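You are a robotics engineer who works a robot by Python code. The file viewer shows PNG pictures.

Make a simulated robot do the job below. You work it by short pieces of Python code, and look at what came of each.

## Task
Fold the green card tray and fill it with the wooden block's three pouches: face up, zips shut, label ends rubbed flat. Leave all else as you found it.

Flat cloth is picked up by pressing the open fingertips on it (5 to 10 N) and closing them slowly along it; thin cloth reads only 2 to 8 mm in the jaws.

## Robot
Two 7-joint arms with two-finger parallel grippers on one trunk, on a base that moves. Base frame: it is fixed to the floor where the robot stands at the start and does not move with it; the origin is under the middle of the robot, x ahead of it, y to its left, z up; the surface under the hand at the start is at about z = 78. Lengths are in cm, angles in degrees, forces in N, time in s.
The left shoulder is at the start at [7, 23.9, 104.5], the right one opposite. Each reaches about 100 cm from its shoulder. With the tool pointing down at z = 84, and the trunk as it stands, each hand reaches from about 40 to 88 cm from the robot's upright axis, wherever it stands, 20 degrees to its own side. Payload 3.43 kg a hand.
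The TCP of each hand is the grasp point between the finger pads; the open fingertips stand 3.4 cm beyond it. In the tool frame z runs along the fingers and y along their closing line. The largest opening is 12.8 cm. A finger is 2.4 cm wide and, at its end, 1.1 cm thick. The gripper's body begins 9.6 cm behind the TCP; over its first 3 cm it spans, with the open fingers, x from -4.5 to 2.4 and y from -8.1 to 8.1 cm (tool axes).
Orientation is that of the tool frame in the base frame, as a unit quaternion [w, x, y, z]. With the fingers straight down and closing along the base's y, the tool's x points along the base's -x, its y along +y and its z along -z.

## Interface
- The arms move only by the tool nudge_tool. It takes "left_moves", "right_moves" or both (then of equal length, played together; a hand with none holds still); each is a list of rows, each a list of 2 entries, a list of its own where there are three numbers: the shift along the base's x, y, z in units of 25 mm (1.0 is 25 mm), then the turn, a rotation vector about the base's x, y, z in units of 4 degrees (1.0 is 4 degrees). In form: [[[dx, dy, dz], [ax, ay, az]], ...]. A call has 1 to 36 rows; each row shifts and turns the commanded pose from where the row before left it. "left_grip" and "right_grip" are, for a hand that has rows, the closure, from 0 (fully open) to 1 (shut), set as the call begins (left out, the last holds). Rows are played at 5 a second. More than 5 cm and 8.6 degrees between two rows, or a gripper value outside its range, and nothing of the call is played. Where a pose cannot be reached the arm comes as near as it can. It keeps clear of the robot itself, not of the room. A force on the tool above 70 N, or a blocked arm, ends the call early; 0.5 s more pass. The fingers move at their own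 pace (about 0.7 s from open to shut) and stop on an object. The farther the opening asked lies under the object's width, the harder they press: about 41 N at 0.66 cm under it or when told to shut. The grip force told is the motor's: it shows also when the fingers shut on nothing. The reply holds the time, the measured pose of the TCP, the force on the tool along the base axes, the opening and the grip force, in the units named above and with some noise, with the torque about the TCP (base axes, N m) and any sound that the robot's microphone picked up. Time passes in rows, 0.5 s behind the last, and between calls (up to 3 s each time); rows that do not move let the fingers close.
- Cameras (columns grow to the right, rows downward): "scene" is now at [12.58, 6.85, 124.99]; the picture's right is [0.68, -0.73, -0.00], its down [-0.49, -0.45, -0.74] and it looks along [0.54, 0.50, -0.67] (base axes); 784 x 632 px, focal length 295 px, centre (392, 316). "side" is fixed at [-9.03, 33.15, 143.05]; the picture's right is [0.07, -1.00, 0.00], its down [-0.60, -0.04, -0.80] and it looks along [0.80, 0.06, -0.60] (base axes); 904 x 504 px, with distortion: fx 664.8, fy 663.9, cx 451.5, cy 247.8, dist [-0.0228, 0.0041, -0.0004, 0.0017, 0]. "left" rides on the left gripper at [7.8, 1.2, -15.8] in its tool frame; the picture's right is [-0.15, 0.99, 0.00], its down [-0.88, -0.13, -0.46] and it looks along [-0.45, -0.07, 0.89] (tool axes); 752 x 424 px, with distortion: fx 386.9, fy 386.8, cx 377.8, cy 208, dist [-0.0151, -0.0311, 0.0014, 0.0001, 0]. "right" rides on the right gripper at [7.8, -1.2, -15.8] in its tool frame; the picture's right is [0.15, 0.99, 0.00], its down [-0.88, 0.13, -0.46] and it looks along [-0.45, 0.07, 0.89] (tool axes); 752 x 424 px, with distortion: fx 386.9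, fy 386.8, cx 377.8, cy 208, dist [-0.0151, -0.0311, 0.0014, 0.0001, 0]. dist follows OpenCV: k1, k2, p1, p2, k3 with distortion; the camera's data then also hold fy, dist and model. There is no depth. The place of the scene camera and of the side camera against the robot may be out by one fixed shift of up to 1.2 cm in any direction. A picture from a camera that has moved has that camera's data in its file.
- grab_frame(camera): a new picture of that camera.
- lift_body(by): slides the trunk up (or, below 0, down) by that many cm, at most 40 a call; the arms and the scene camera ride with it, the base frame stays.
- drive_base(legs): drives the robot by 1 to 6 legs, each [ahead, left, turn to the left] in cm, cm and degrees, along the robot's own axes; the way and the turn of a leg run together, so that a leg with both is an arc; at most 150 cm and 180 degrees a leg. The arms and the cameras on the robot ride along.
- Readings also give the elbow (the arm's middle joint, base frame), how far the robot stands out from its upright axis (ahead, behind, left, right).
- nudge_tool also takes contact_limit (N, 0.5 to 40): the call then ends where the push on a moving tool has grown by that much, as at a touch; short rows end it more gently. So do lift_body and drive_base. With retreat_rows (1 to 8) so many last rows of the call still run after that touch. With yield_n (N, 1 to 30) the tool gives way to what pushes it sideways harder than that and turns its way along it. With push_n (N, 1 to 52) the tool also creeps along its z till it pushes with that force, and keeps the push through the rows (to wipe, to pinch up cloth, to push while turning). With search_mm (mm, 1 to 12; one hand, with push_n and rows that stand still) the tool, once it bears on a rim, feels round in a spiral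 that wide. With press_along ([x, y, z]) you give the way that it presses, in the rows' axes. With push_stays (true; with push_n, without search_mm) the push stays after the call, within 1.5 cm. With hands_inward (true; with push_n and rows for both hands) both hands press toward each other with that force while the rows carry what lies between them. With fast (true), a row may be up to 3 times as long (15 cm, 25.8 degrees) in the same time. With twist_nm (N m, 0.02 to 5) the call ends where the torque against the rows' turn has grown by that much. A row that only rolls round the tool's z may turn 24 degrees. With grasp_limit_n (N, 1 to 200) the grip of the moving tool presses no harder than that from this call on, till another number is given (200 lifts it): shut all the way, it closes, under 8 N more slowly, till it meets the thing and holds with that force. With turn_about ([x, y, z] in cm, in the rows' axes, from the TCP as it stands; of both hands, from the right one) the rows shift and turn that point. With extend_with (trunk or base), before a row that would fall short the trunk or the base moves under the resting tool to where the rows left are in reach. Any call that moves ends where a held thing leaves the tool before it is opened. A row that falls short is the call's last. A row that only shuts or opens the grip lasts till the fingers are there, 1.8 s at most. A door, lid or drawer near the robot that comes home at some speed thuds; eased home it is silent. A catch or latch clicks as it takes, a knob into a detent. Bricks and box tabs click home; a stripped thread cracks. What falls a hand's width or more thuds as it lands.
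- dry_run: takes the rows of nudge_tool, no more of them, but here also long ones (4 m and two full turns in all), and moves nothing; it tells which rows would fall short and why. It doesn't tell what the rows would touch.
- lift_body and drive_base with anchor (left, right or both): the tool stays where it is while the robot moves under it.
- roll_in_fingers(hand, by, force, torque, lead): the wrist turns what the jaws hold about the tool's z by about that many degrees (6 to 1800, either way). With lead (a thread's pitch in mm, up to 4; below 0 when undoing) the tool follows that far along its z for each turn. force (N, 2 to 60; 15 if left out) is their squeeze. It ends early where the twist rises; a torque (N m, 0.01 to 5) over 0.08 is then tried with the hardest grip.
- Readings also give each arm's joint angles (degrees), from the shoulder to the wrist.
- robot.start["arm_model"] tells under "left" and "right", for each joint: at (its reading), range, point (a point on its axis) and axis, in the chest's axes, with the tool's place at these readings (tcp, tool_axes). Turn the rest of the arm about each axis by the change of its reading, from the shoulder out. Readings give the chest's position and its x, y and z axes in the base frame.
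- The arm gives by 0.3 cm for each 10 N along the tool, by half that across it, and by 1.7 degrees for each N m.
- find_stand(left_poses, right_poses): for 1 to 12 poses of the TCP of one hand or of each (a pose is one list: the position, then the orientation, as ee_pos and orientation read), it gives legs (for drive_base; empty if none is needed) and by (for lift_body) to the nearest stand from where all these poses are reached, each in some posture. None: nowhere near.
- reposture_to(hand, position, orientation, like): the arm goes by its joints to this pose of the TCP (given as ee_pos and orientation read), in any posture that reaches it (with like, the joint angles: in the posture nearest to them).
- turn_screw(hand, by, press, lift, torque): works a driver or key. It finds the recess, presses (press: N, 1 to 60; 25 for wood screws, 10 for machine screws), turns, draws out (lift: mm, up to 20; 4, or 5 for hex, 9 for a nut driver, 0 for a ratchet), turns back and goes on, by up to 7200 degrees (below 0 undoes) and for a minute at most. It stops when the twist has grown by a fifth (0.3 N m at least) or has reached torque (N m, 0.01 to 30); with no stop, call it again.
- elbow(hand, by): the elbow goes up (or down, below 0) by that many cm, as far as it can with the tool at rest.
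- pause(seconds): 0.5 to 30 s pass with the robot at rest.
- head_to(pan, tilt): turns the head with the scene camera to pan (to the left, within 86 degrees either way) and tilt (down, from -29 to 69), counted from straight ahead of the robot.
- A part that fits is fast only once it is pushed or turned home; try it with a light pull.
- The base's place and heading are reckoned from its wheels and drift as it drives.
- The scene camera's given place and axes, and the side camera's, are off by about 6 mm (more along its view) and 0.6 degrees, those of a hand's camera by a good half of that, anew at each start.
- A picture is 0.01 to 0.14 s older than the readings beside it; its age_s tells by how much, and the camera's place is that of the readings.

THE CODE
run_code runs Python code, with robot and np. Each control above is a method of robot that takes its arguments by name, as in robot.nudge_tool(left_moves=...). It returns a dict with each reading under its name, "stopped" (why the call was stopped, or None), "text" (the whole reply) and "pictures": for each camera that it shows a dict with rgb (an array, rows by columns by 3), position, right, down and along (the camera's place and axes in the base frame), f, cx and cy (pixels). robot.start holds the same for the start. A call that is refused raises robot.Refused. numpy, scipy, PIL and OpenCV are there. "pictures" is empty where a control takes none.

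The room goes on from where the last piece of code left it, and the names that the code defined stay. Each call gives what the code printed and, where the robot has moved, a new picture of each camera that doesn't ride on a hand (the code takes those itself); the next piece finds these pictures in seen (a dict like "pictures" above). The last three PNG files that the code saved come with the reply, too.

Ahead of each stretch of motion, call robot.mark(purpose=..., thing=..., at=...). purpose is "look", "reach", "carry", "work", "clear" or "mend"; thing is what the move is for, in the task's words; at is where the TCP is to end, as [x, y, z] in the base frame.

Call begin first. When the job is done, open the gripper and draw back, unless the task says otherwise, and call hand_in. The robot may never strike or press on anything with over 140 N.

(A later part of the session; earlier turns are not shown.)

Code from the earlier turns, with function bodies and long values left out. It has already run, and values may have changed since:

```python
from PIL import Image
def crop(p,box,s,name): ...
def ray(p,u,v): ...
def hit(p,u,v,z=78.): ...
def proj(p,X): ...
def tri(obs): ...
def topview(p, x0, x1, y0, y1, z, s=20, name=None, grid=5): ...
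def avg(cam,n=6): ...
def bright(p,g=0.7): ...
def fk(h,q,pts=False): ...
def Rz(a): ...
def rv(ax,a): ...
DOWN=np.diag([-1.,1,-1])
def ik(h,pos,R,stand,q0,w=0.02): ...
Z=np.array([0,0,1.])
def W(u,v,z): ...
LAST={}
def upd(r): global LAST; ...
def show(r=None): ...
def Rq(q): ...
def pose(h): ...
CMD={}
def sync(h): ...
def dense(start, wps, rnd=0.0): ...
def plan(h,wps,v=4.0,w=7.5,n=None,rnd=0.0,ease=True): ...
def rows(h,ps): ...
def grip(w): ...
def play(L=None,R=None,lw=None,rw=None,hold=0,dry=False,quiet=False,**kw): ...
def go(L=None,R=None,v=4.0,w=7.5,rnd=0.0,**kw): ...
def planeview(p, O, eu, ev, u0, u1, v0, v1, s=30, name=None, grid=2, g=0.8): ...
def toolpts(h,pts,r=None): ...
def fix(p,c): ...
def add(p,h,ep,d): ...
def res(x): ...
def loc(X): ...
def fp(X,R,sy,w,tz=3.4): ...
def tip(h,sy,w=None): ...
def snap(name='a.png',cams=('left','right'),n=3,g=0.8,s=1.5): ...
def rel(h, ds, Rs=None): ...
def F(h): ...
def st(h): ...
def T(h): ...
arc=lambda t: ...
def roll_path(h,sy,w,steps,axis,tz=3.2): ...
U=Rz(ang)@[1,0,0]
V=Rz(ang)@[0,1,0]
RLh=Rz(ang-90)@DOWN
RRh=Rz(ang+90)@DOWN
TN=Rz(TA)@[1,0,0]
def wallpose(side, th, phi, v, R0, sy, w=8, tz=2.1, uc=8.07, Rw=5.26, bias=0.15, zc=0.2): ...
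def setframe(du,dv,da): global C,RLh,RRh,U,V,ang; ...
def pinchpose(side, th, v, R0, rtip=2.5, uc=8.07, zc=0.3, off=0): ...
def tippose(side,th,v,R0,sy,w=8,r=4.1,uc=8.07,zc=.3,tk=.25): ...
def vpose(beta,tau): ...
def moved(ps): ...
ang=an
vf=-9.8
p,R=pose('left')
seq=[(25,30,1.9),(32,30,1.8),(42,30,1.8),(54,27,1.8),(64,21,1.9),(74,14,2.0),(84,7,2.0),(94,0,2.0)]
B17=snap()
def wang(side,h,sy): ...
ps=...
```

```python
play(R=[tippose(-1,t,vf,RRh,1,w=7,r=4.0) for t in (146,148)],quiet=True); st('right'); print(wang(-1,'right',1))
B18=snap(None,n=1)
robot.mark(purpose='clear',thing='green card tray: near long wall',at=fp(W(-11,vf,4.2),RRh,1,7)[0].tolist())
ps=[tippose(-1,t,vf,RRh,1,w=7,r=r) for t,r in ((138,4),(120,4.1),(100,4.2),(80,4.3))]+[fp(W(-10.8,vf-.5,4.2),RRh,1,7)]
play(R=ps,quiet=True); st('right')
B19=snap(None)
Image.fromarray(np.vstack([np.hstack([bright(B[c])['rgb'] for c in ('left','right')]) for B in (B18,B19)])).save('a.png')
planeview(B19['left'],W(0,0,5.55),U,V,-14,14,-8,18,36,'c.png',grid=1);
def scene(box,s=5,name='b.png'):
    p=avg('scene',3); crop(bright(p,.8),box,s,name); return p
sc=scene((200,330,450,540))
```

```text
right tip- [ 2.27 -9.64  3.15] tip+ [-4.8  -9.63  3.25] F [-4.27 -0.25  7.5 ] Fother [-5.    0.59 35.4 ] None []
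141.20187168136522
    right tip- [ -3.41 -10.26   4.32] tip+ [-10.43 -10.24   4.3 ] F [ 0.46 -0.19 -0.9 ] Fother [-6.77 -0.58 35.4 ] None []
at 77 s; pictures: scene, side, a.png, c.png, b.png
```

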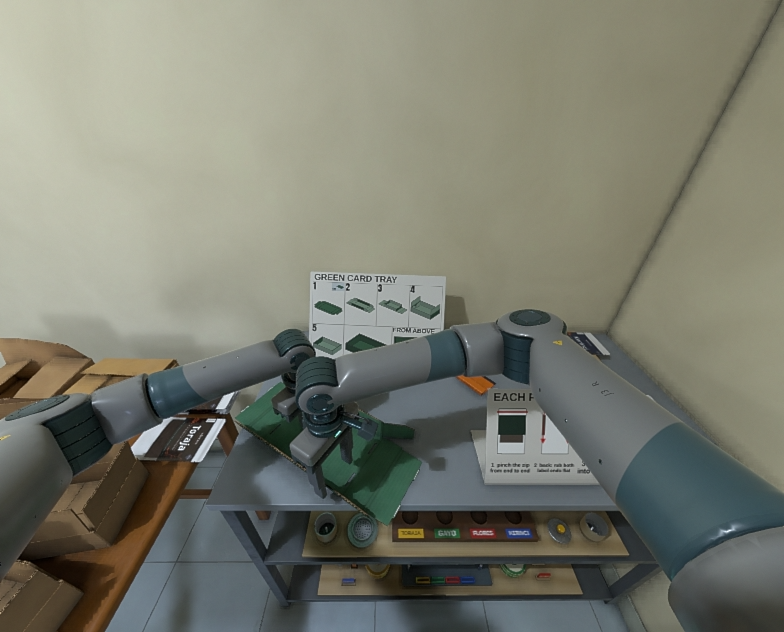

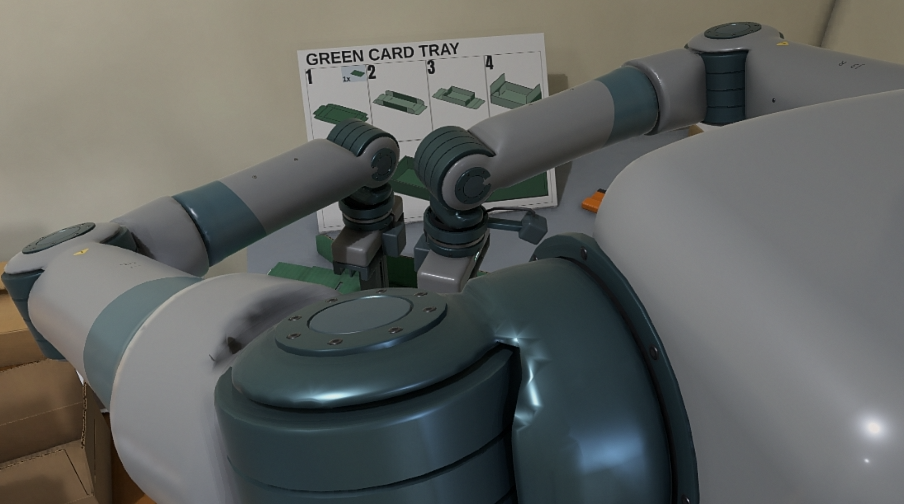

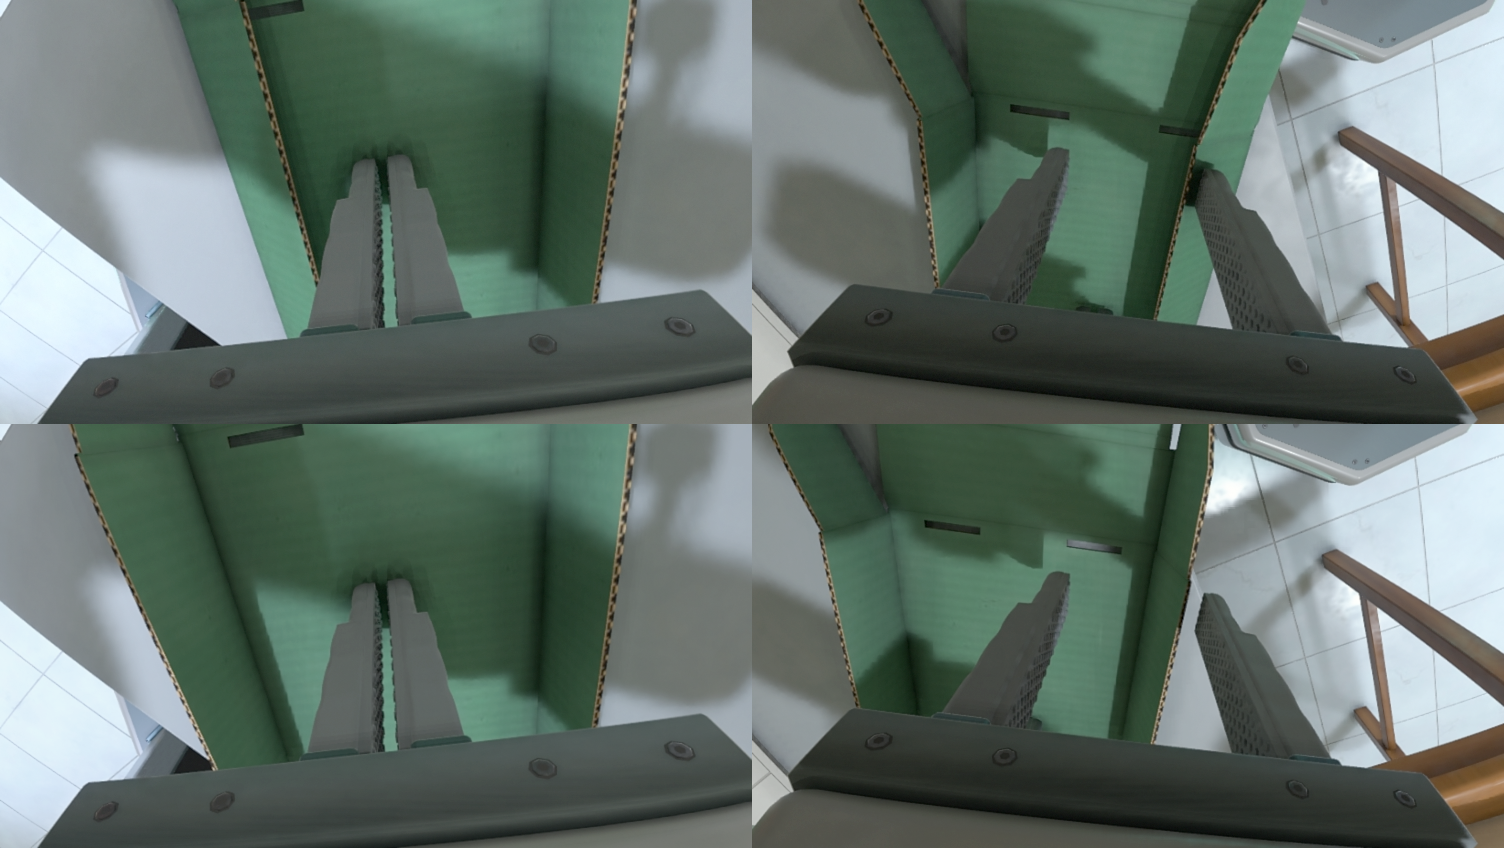

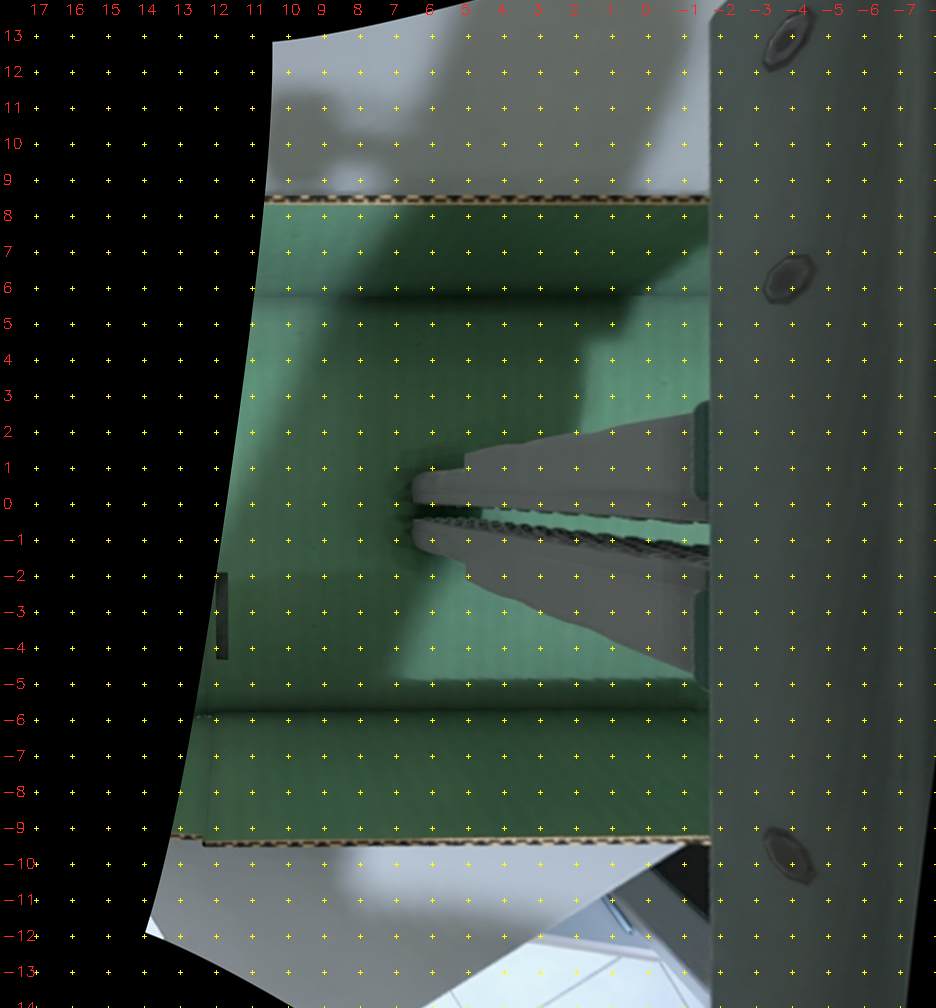

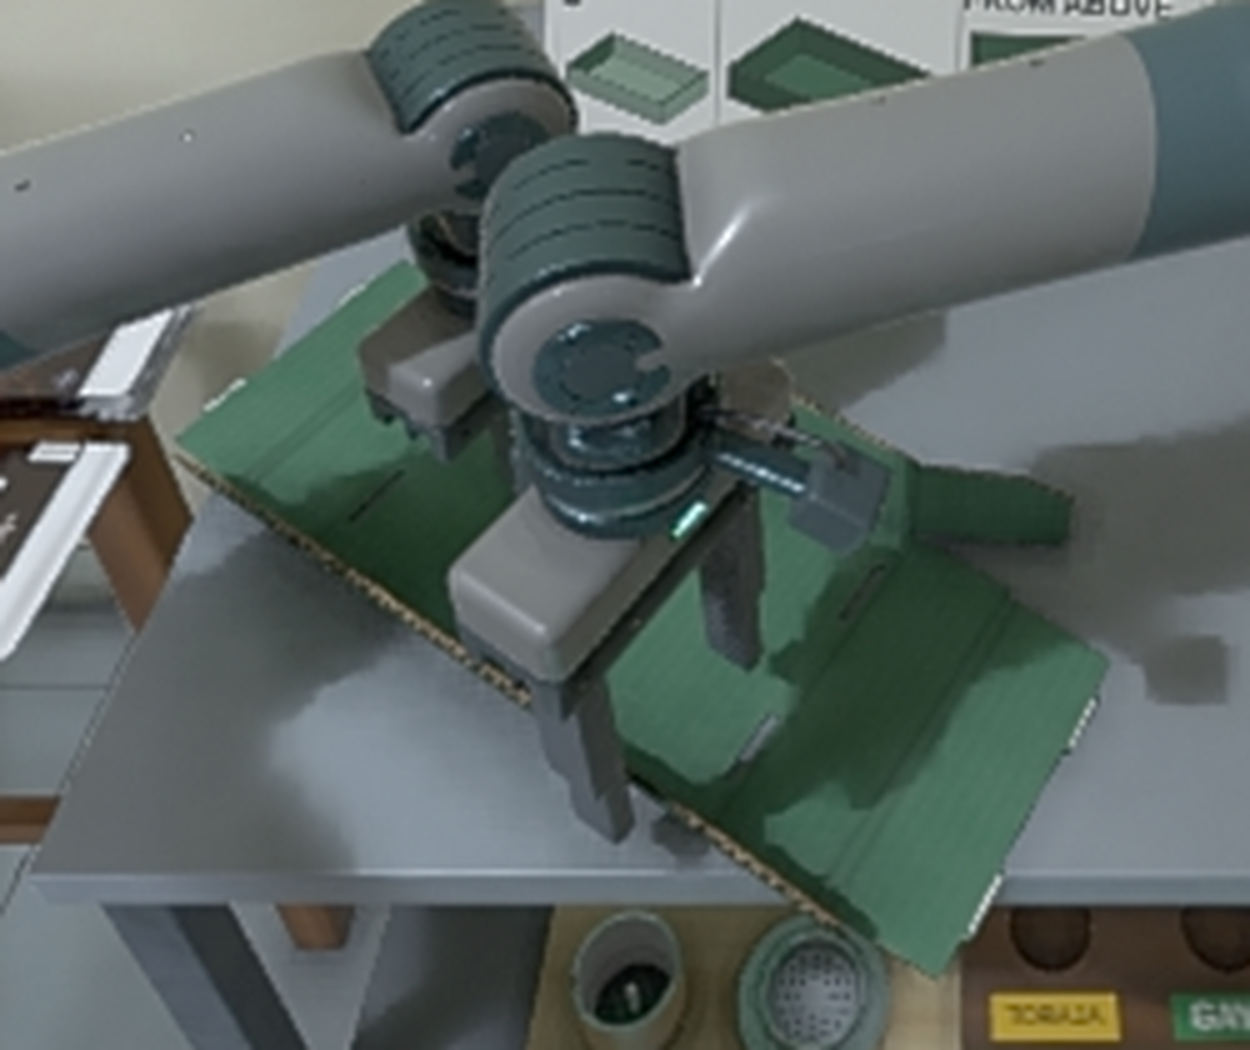

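```python
def earpose(side,end,g,R0,sy,w,uh,z=2.7,r=5.0,vh=12.4):
    # side: -1 near/+1 far, end: -1 right/+1 left ; sy=0: closed hand as a prod
    t=np.radians(g); d=np.array([-side*np.sin(t),end*np.cos(t)]); n=np.array([side*np.cos(t),end*np.sin(t)])
    hu=.55 if sy else 1.1+w/2
    c=np.array([side*uh,end*vh])+r*d+n*(hu*abs(n[0])+1.2*abs(n[1])+.15)
    if sy: return fp(W(c[0]-side*.55,c[1],z),R0,sy,w)
    return (W(c[0],c[1],z+3.4),R0)
sync('right')
robot.mark(purpose='work',thing='green card tray: fold the near right ear in',at=earpose(-1,-1,152,RRh,1,7,8.8)[0].tolist())
ps=[fp(W(-10.7,-12,4),RRh,1,7),fp(W(-10.8,-15,3.2),RRh,1,7),fp(W(-10.4,-17.2,2.7),RRh,1,7)]+[earpose(-1,-1,g,RRh,1,7,8.8) for g in (12,34,56,78,100,120,138,150,154)]
play(R=ps,quiet=True); st('right')
B20=snap(None,n=1)
ps=[earpose(-1,-1,g,RRh,1,7,8.8) for g in (140,115,90,68)]
play(R=ps,quiet=True); st('right')
B21=snap(None)
Image.fromarray(np.vstack([bright(B['right'])['rgb'] for B in (B20,B21)])).resize((1128,1272),Image.LANCZOS).save('a.png')
planeview(B21['right'],W(0,0,5.3),U,V,-14,14,-24,-4,36,'c.png',grid=1);
```

```text
right tip- [ 2.12 -8.32  2.7 ] tip+ [-4.9  -8.37  2.74] F [ 0.05 -0.61  0.6 ] Fother [-6.02  0.13 35.4 ] None []
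    right tip- [  2.64 -15.52   2.86] tip+ [ -4.38 -15.56   2.9 ] F [ 0.05  0.22 -0.3 ] Fother [-6.64 -0.65 35.8 ] None []
at 81 s; pictures: scene, side, a.png, c.png
```

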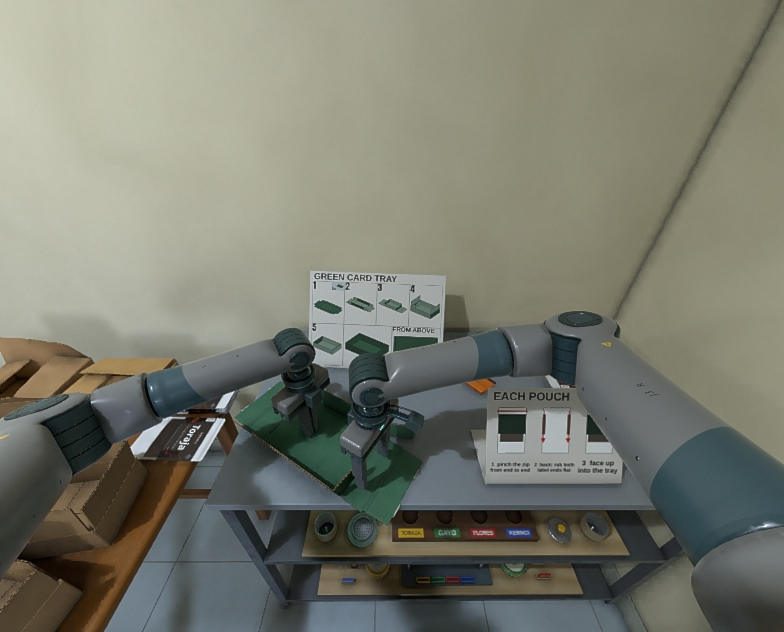

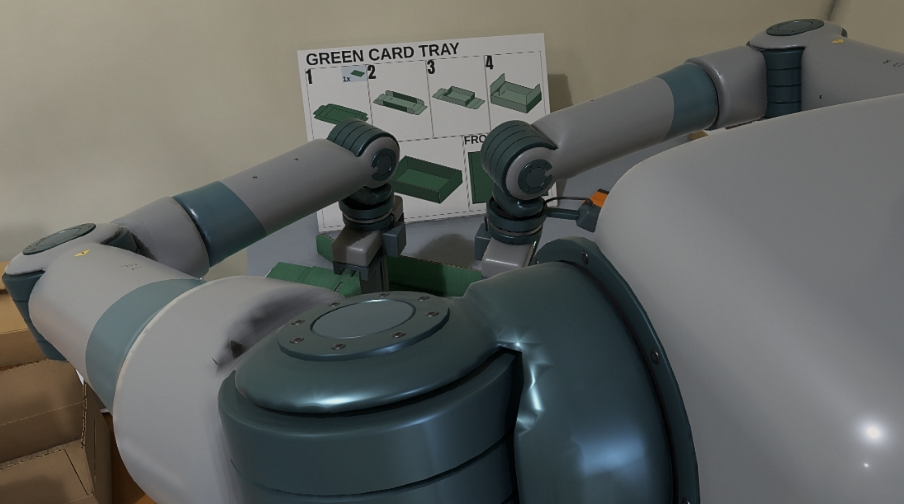

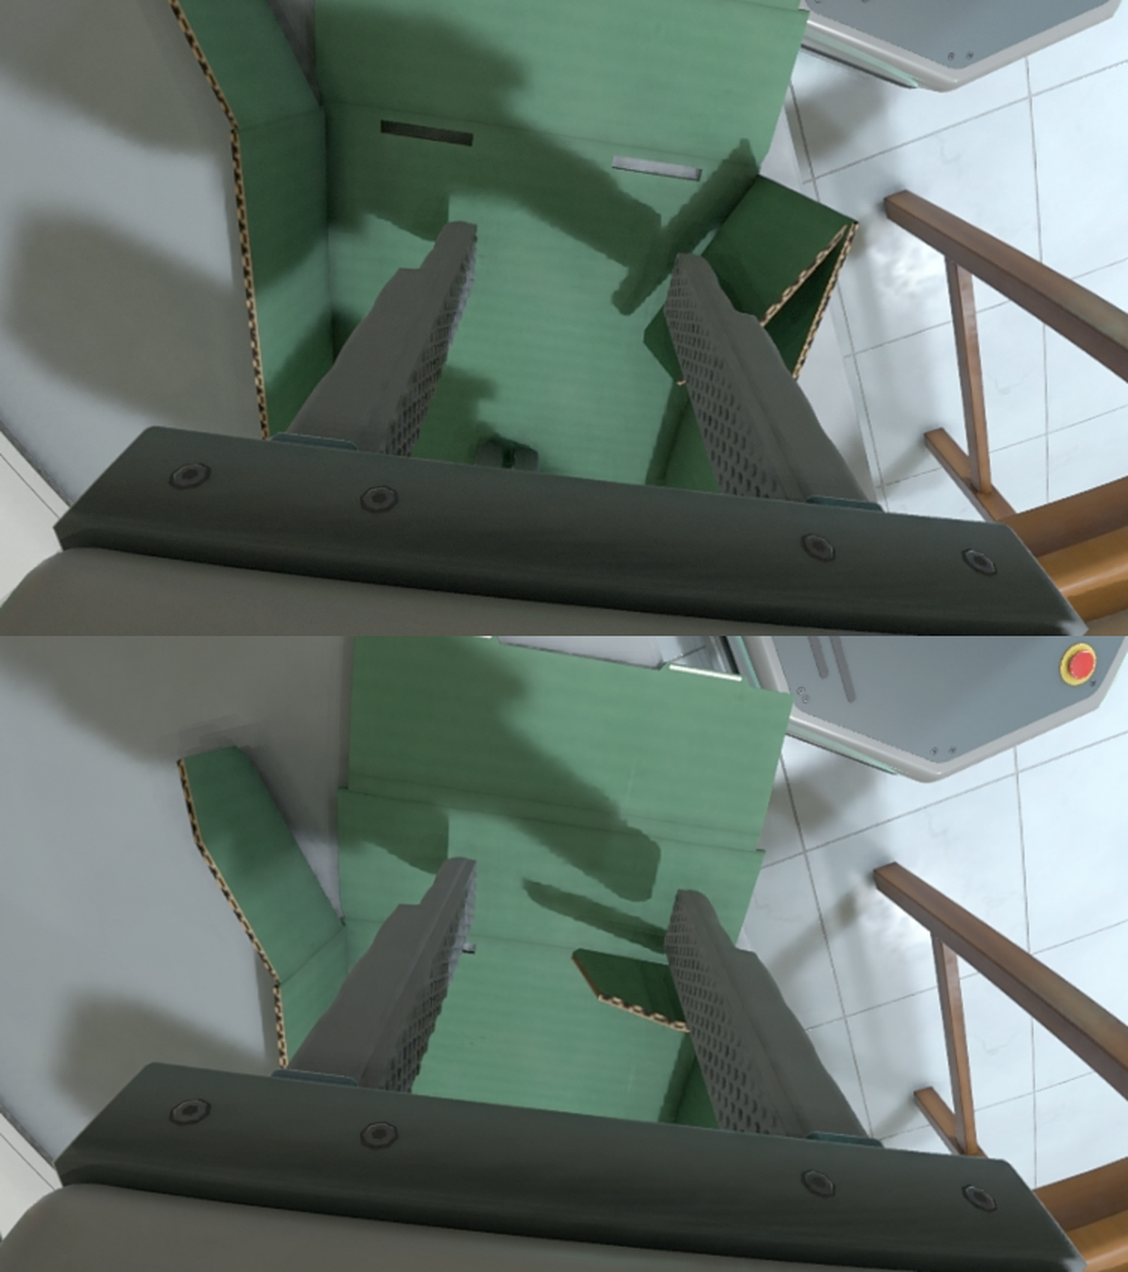

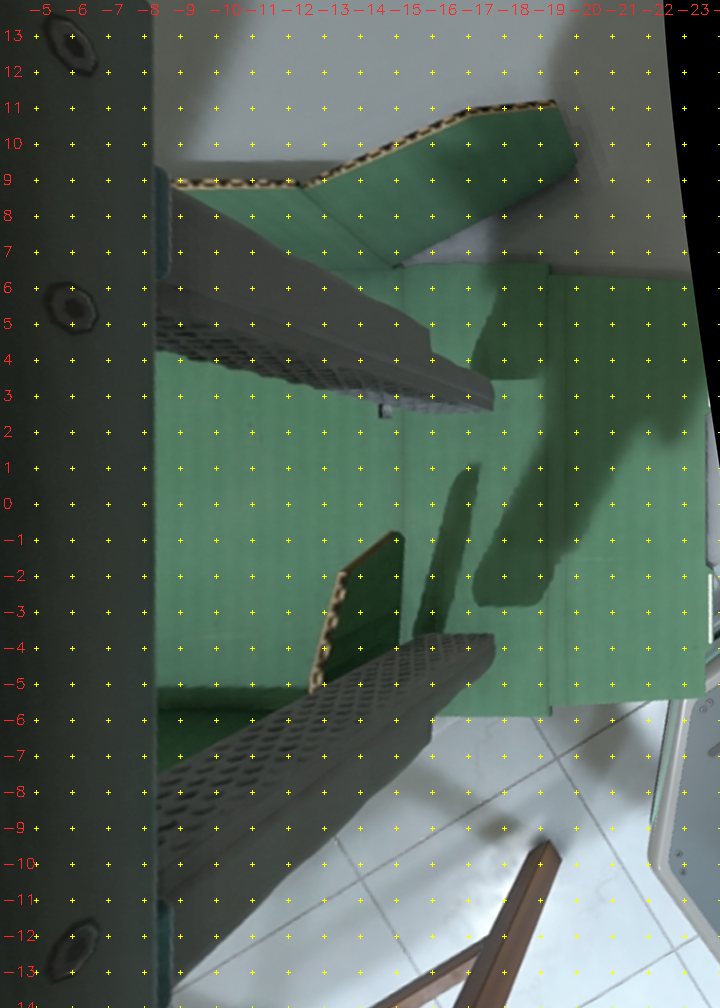

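```python
sync('right')
e0=earpose(1,-1,-34,RRh,0,.3,8.5)
robot.mark(purpose='work',thing='green card tray: fold the far right ear in',at=earpose(1,-1,152,RRh,0,.3,8.5)[0].tolist())
print(loc(e0[0]))
ps=plan('right',[(W(2,-16.5,10.0),RRh),(e0[0]+Z*3.9+U*.5,RRh),e0],3.2,7,None,1.5)
ps+=[earpose(1,-1,g,RRh,0,.3,8.5) for g in (-15,8,32,56,78,100,120,138,150,154)]
play(R=ps,rw=.3,quiet=True); st('right')
B20=snap(None,n=1)
ps=[earpose(1,-1,g,RRh,0,.3,8.5) for g in (140,115,90,66)]
play(R=ps,quiet=True); st('right')
B21=snap(None)
Image.fromarray(np.vstack([bright(B['right'])['rgb'] for B in (B20,B21)])).resize((1128,1272),Image.LANCZOS).save('a.png')
planeview(B21['right'],W(0,0,5.3),U,V,-14,14,-24,-4,36,'c.png',grid=1);
planeview(B21['right'],W(0,0,.3),U,V,-14,14,-28,-4,36,'b.png',grid=1);
```

```text
[ 12.84 -15.51   6.1 ]
    right tip- [ 4.87 -8.94  2.62] tip+ [ 4.64 -8.94  2.62] F [ 0.17 -1.09 -0.4 ] Fother [-5.85  0.69 35.6 ] None []
    right tip- [  4.97 -15.99   2.42] tip+ [  4.74 -15.99   2.42] F [0.34 0.29 0.5 ] Fother [-6.94  0.93 36.1 ] None []
at 87 s; pictures: scene, side, a.png, c.png, b.png
```

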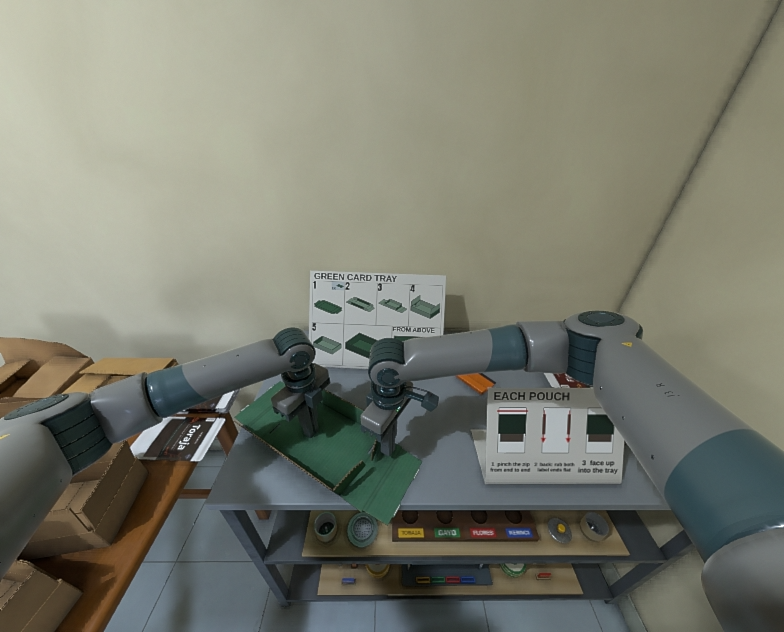

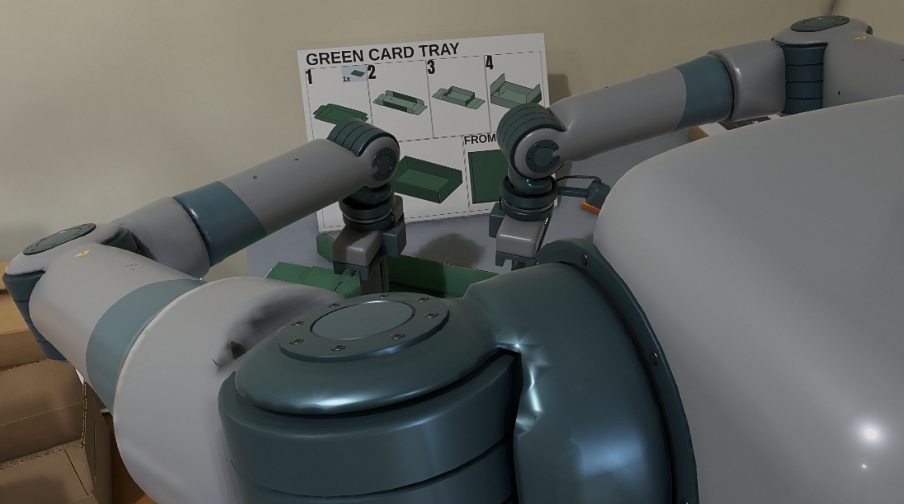

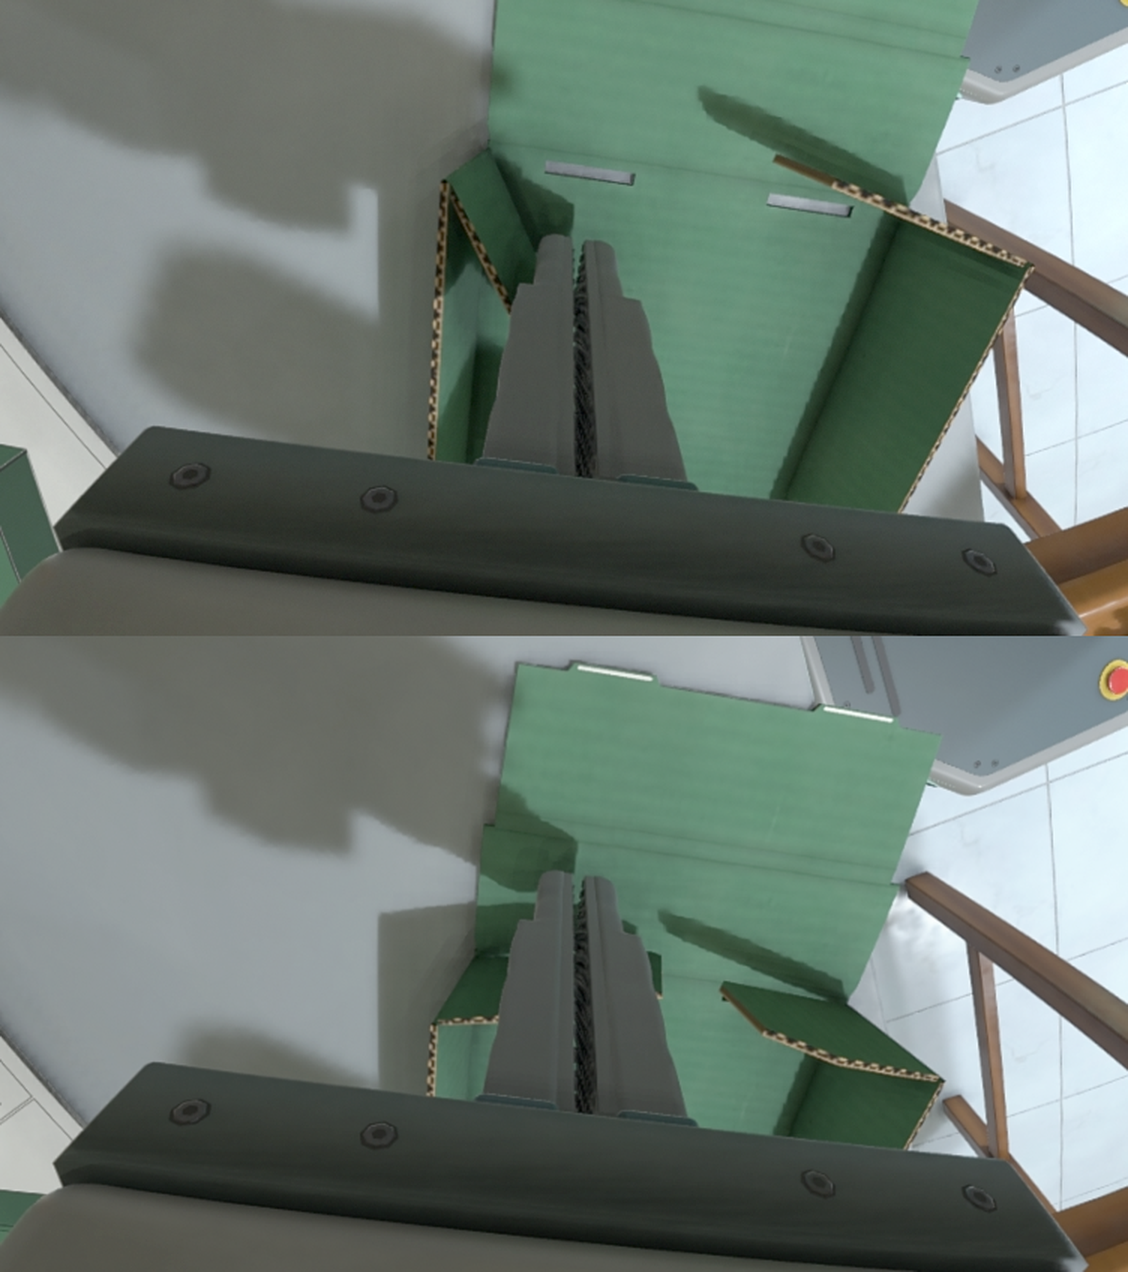

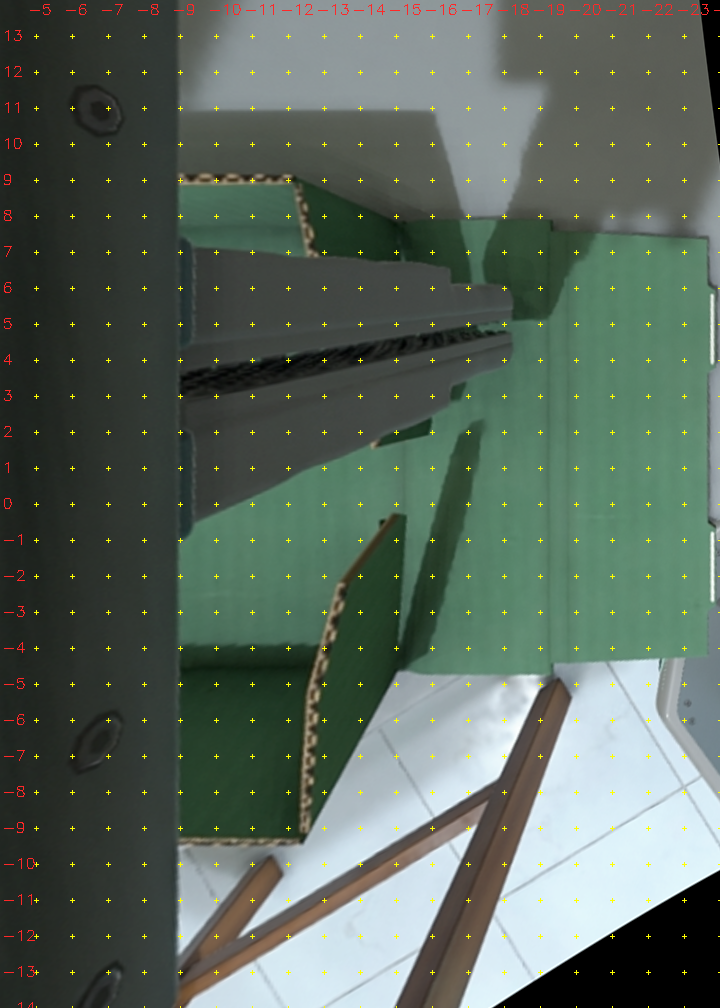

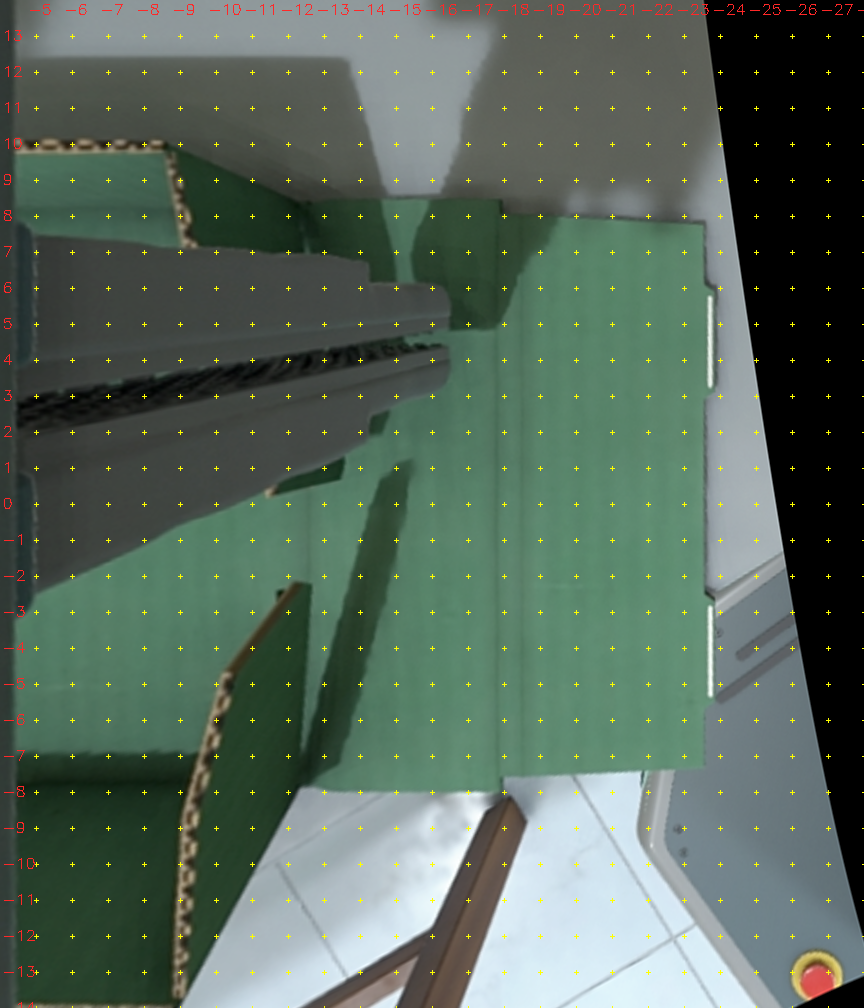

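```python
VC=12.55
def ES(end,s,z,u): return W(u,end*(VC-s),z)
def RE(end,phi): return rv(U,-end*phi)@Rz(ang)@DOWN
def inpose(end,s,z,u,phi,w,back=0.0):
    # inner finger's pad tip (or a point 'back' behind it) at (s,z)
    return fp(ES(end,s,z,u),RE(end,phi),-end,w+2*back)
def raise_path(end,w,u0,u1):
    ps=[]
    for a,r,phi,f in [(-3,10.5,24,0),(2,10.3,24,0),(10,10.15,24,0),(21,10.0,24,.1),(33,9.8,22,.25),(46,9.7,18,.4),(59,9.6,14,.55),(72,9.6,11,.7),(85,9.6,8,.85),(97,9.6,8,1)]:
        t=np.radians(a); ps.append(inpose(end,-r*np.cos(t),.17+r*np.sin(t),u0+(u1-u0)*f,phi,w,back=1.0))
    return ps
def roll_pose(end,chi,u,phi,w,r=3.9,bias=.15):
    b=np.radians((chi-90)/2); t=np.radians(chi)
    P_=np.array([.65*np.sin(b),5.47+.65*np.cos(b)])+r*np.array([-np.cos(t),np.sin(t)])+(.13-bias)*np.array([-np.sin(t),-np.cos(t)])
    return inpose(end,P_[0],P_[1],u,phi,w,back=.9 if chi<175 else .4)
sync('right'); wE=5.0
rp=raise_path(-1,wE,-6.9,-1.0)
Rw=[(W(1,-21,7.5),Rz(-25)@RRh),inpose(-1,-13.2,3.0,-6.9,20,wE,1.0),inpose(-1,-11.6,-.9,-6.9,24,wE,1.0)]
reach=plan('right',Rw,3.5,7.5,None,1.5)
roll=[roll_pose(-1,c,-1,8,wE) for c in (122,137,152,167,180)]
print(len(reach))
play(R=reach+rp+roll,dry=True)
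for p,R in roll: print(loc(p+R@[0,wE/2,3.4])+[0,VC,0],loc(p+R@[0,-wE/2,3.4])+[0,VC,0])
p,R=Rw[-1]; print([round((p+R@[sx*1.2,wE/2+1.1,3.4])@TN,2) for sx in (-1,1)]); p,R=rp[1]; print([round((p+R@[sx*1.2,wE/2+1.1,3.4])@TN,2) for sx in (-1,1)])
```

```text
15
every row is in reach
[-1.    1.37  9.27] [-1.   -3.58  8.57]
[-1.    2.23  8.59] [-1.   -2.72  7.89]
[-1.    2.9   7.72] [-1.   -2.05  7.02]
[-1.    3.32  6.71] [-1.   -1.63  6.02]
[-1.    3.96  5.85] [-1.   -0.99  5.16]
[np.float64(51.54), np.float64(49.5)]
[np.float64(52.23), np.float64(50.2)]
at 87 s; pictures: scene, side
```

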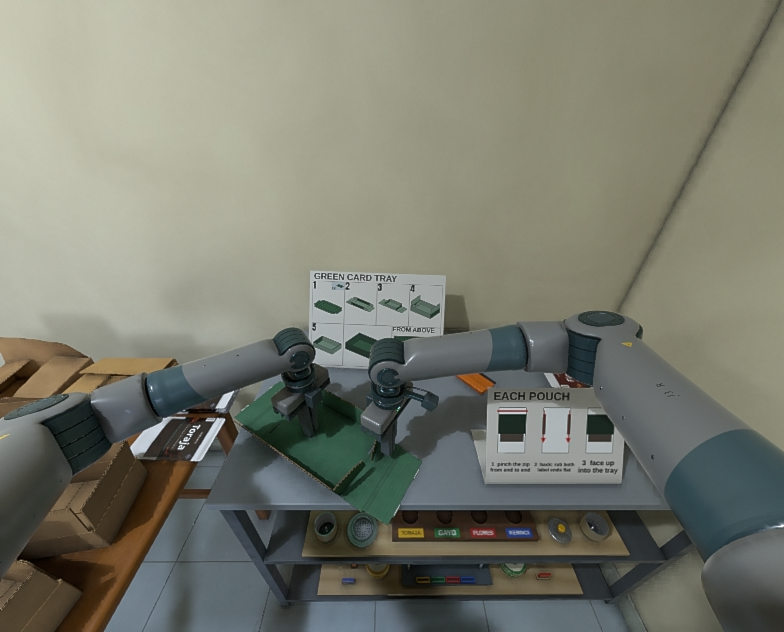

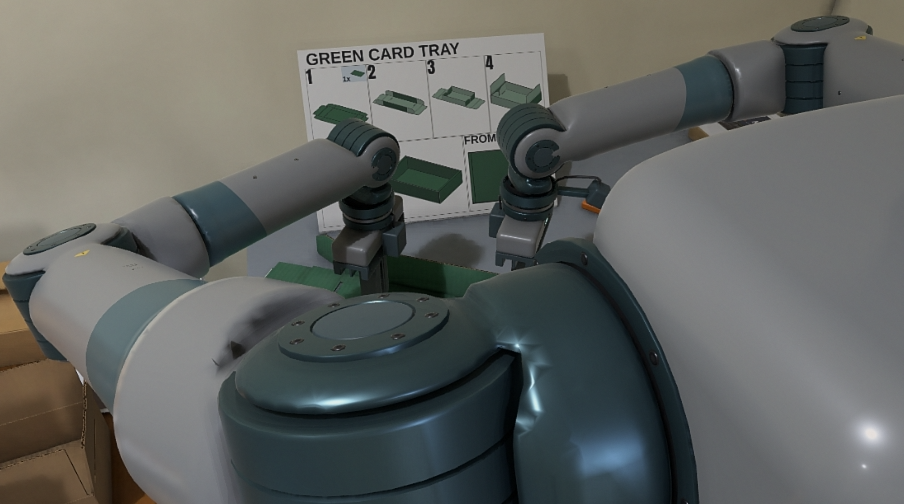

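```python
def raise_path(end,w,u0,u1,Redge=10.85):
    ps=[]
    for a,r,phi,f in [(0,Redge,24,0),(4,Redge,24,0),(12,10.75,24,0),(23,10.7,24,.1),(35,10.7,22,.25),(48,10.7,18,.4),(61,10.8,14,.55),(74,10.9,11,.7),(87,11,8,.85),(98,11,8,1)]:
        t=np.radians(a); ps.append(fp(ES(end,-r*np.cos(t),.1+r*np.sin(t),u0+(u1-u0)*f),RE(end,phi),-end,w+2.2,1.8))
    return ps
rp=raise_path(-1,wE,-6.9,-1.0)
Rw=[(W(1,-21,7.5),Rz(-25)@RRh),inpose(-1,-13.4,2.6,-6.9,20,wE,1.1),fp(ES(-1,-11.8,.05,-6.9),RE(-1,24),1,wE+2.2,1.8)]
robot.mark(purpose='reach',thing='green card tray: right end flap',at=Rw[-1][0].tolist())
play(R=plan('right',Rw,3.5,7.5,None,1.5),rw=wE,quiet=True); st('right')
B22=snap(None,n=1)
def resync(h):
    # take up the offset between commanded and measured pose (free air only)
    sync(h)
resync('right')
robot.mark(purpose='work',thing='green card tray: fold the right end wall up',at=rp[-1][0].tolist())
play(R=rp[:5],quiet=True); st('right')
B23=snap(None,n=1)
Image.fromarray(np.vstack([bright(B['right'])['rgb'] for B in (B22,B23)])).resize((1128,1272),Image.LANCZOS).save('a.png')
```

```text
right tip- [ -6.95 -29.36  -3.61] tip+ [ -6.94 -24.83  -1.57] F [-0.7   0.34 -0.7 ] Fother [-6.38  0.35 35.3 ] None []
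    right tip- [ -5.95 -26.72   1.8 ] tip+ [ -5.97 -22.15   3.69] F [ 0.13 -1.72 -1.  ] Fother [-0.24 -0.27  3.5 ] stopped in row 5 (left hand): the force on the tool passed its limit at 103 N (the readings are from after the stop); the commanded pose is now the measured one ['stops so far: 1, the hardest at 103 N', 'stopped in row 5 (left hand): the force on the tool passed its limit at 103 N (the readings are from after the stop); the commanded pose is now the measured one']
at 92 s; hardest force stop 103 N; pictures: scene, side, a.png
```

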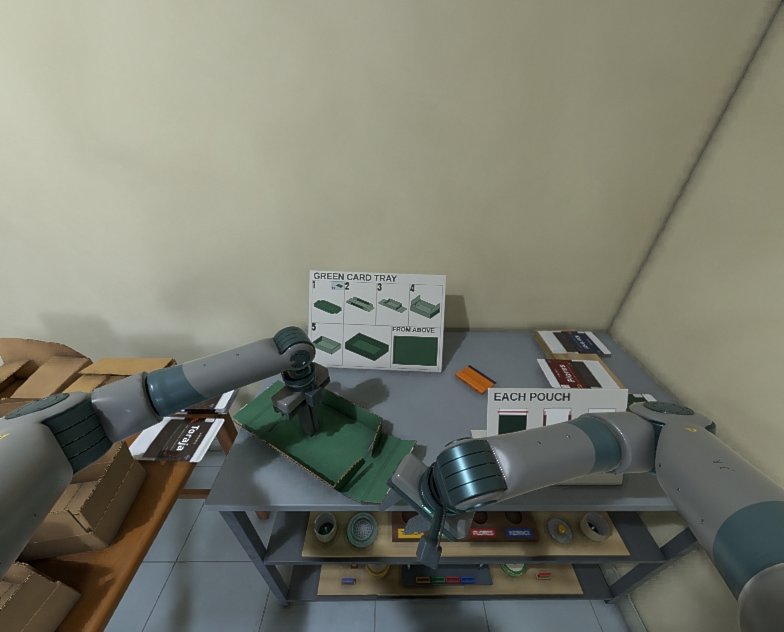

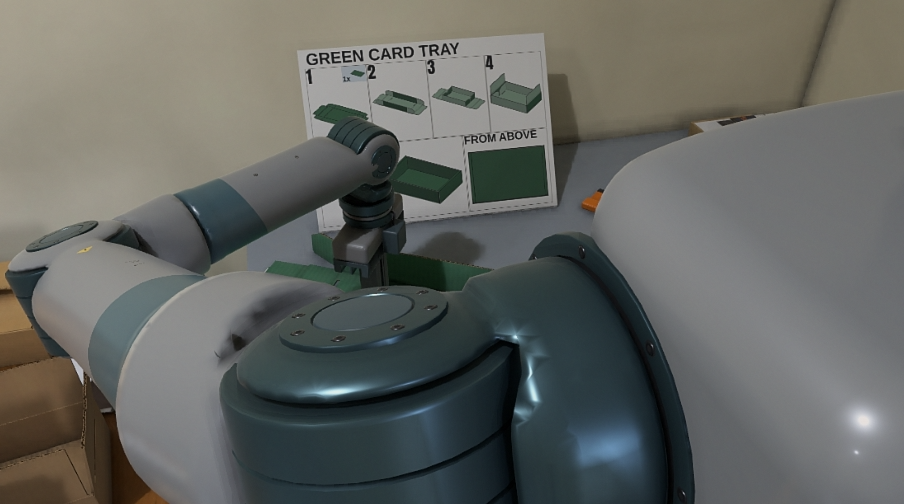

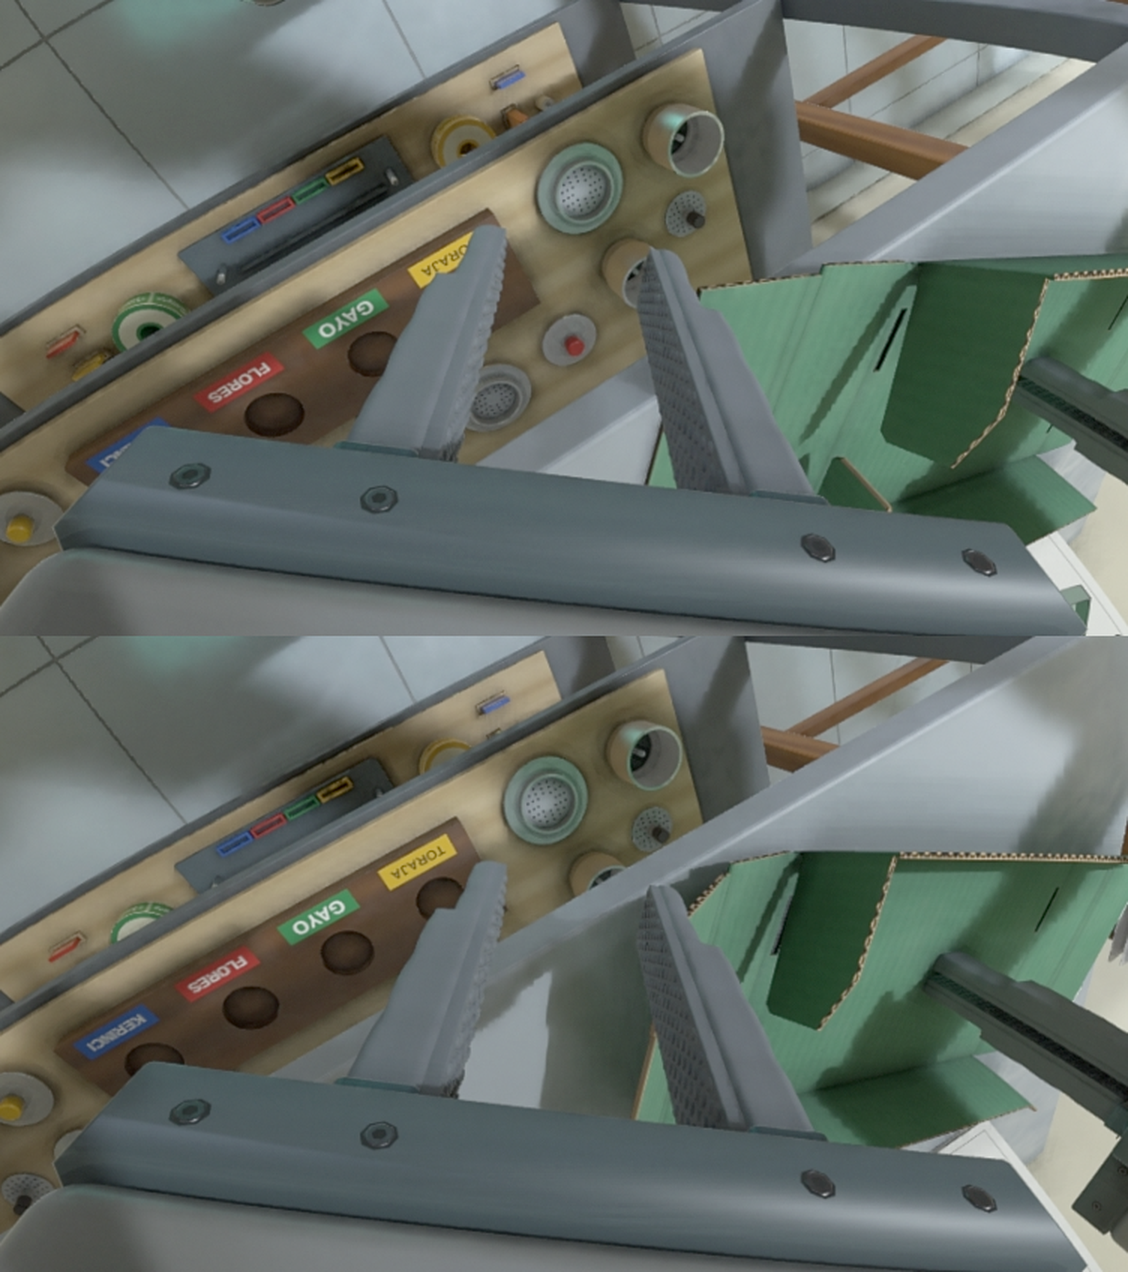

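```python
print(LAST['text']); st('left')
sync('left');sync('right')
B24=snap(n=1)
planeview(B24['left'],W(0,0,.3),U,V,-12,12,-6,16,40,'c.png',grid=1);
sc=scene((220,350,470,530),6)
```

```text
clock: 92.0
left_ee_pos: [59.4, 48.08, 81.73]
left_orientation: [0.001, 0.785, 0.619, -0.001]
left_contact_force: [-0.3, -0.2, 3.5]
left_torque: [0.03, 0.03, -0.02]
left_gripper_width: 0.52
left_grip_force: 0.1
left_joint angles: [66.1, 30.0, -79.2, 93.6, 69.3, -89.5, -63.8]
left_elbow: [31.16, 67.12, 106.8]
right_ee_pos: [46.21, 21.15, 83.89]
right_orientation: [0.019, 0.118, 0.974, 0.194]
right_contact_force: [-0.3, -1.7, -1.0]
right_torque: [-0.04, 0.02, 0.0]
right_gripper_width: 4.95
right_grip_force: 0.1
right_joint angles: [58.8, 36.2, -89.7, 140.4, 43.2, -82.0, 138.0]
right_elbow: [60.29, -17.07, 102.98]
right joints allow a turn about the tool's z of: [70.0, -360.0]
trunk travel left (down, up): [-70.1, 23.9]
robot x, y, heading: [7.89, 11.65, 21.9]
stands out: [69.5, 29.9, 50.2, 53.4]
chest position: [8.0, 11.91, 121.98]
chest axes: [[0.9274, 0.3741, -0.0043], [-0.3741, 0.9274, 0.0005], [0.0042, 0.0012, 1.0]]
head pan, tilt: [-5.0, 33.0]
stops so far: 1, the hardest at 103 N
stopped in row 5 (left hand): the force on the tool passed its limit at 103 N (the readings are from after the stop); the commanded pose is now the measured one
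    left tip- [0.   3.59 0.33] tip+ [0.52 3.6  0.33] F [-0.24 -0.27  3.5 ] Fother [ 0.13 -1.72 -1.  ] stopped in row 5 (left hand): the force on the tool passed its limit at 103 N (the readings are from after the stop); the commanded pose is now the measured one ['stops so far: 1, the hardest at 103 N', 'stopped in row 5 (left hand): the force on the tool passed its limit at 103 N (the readings are from after the stop); the commanded pose is now the measured one']
at 92 s; pictures: a.png, c.png, b.png
```

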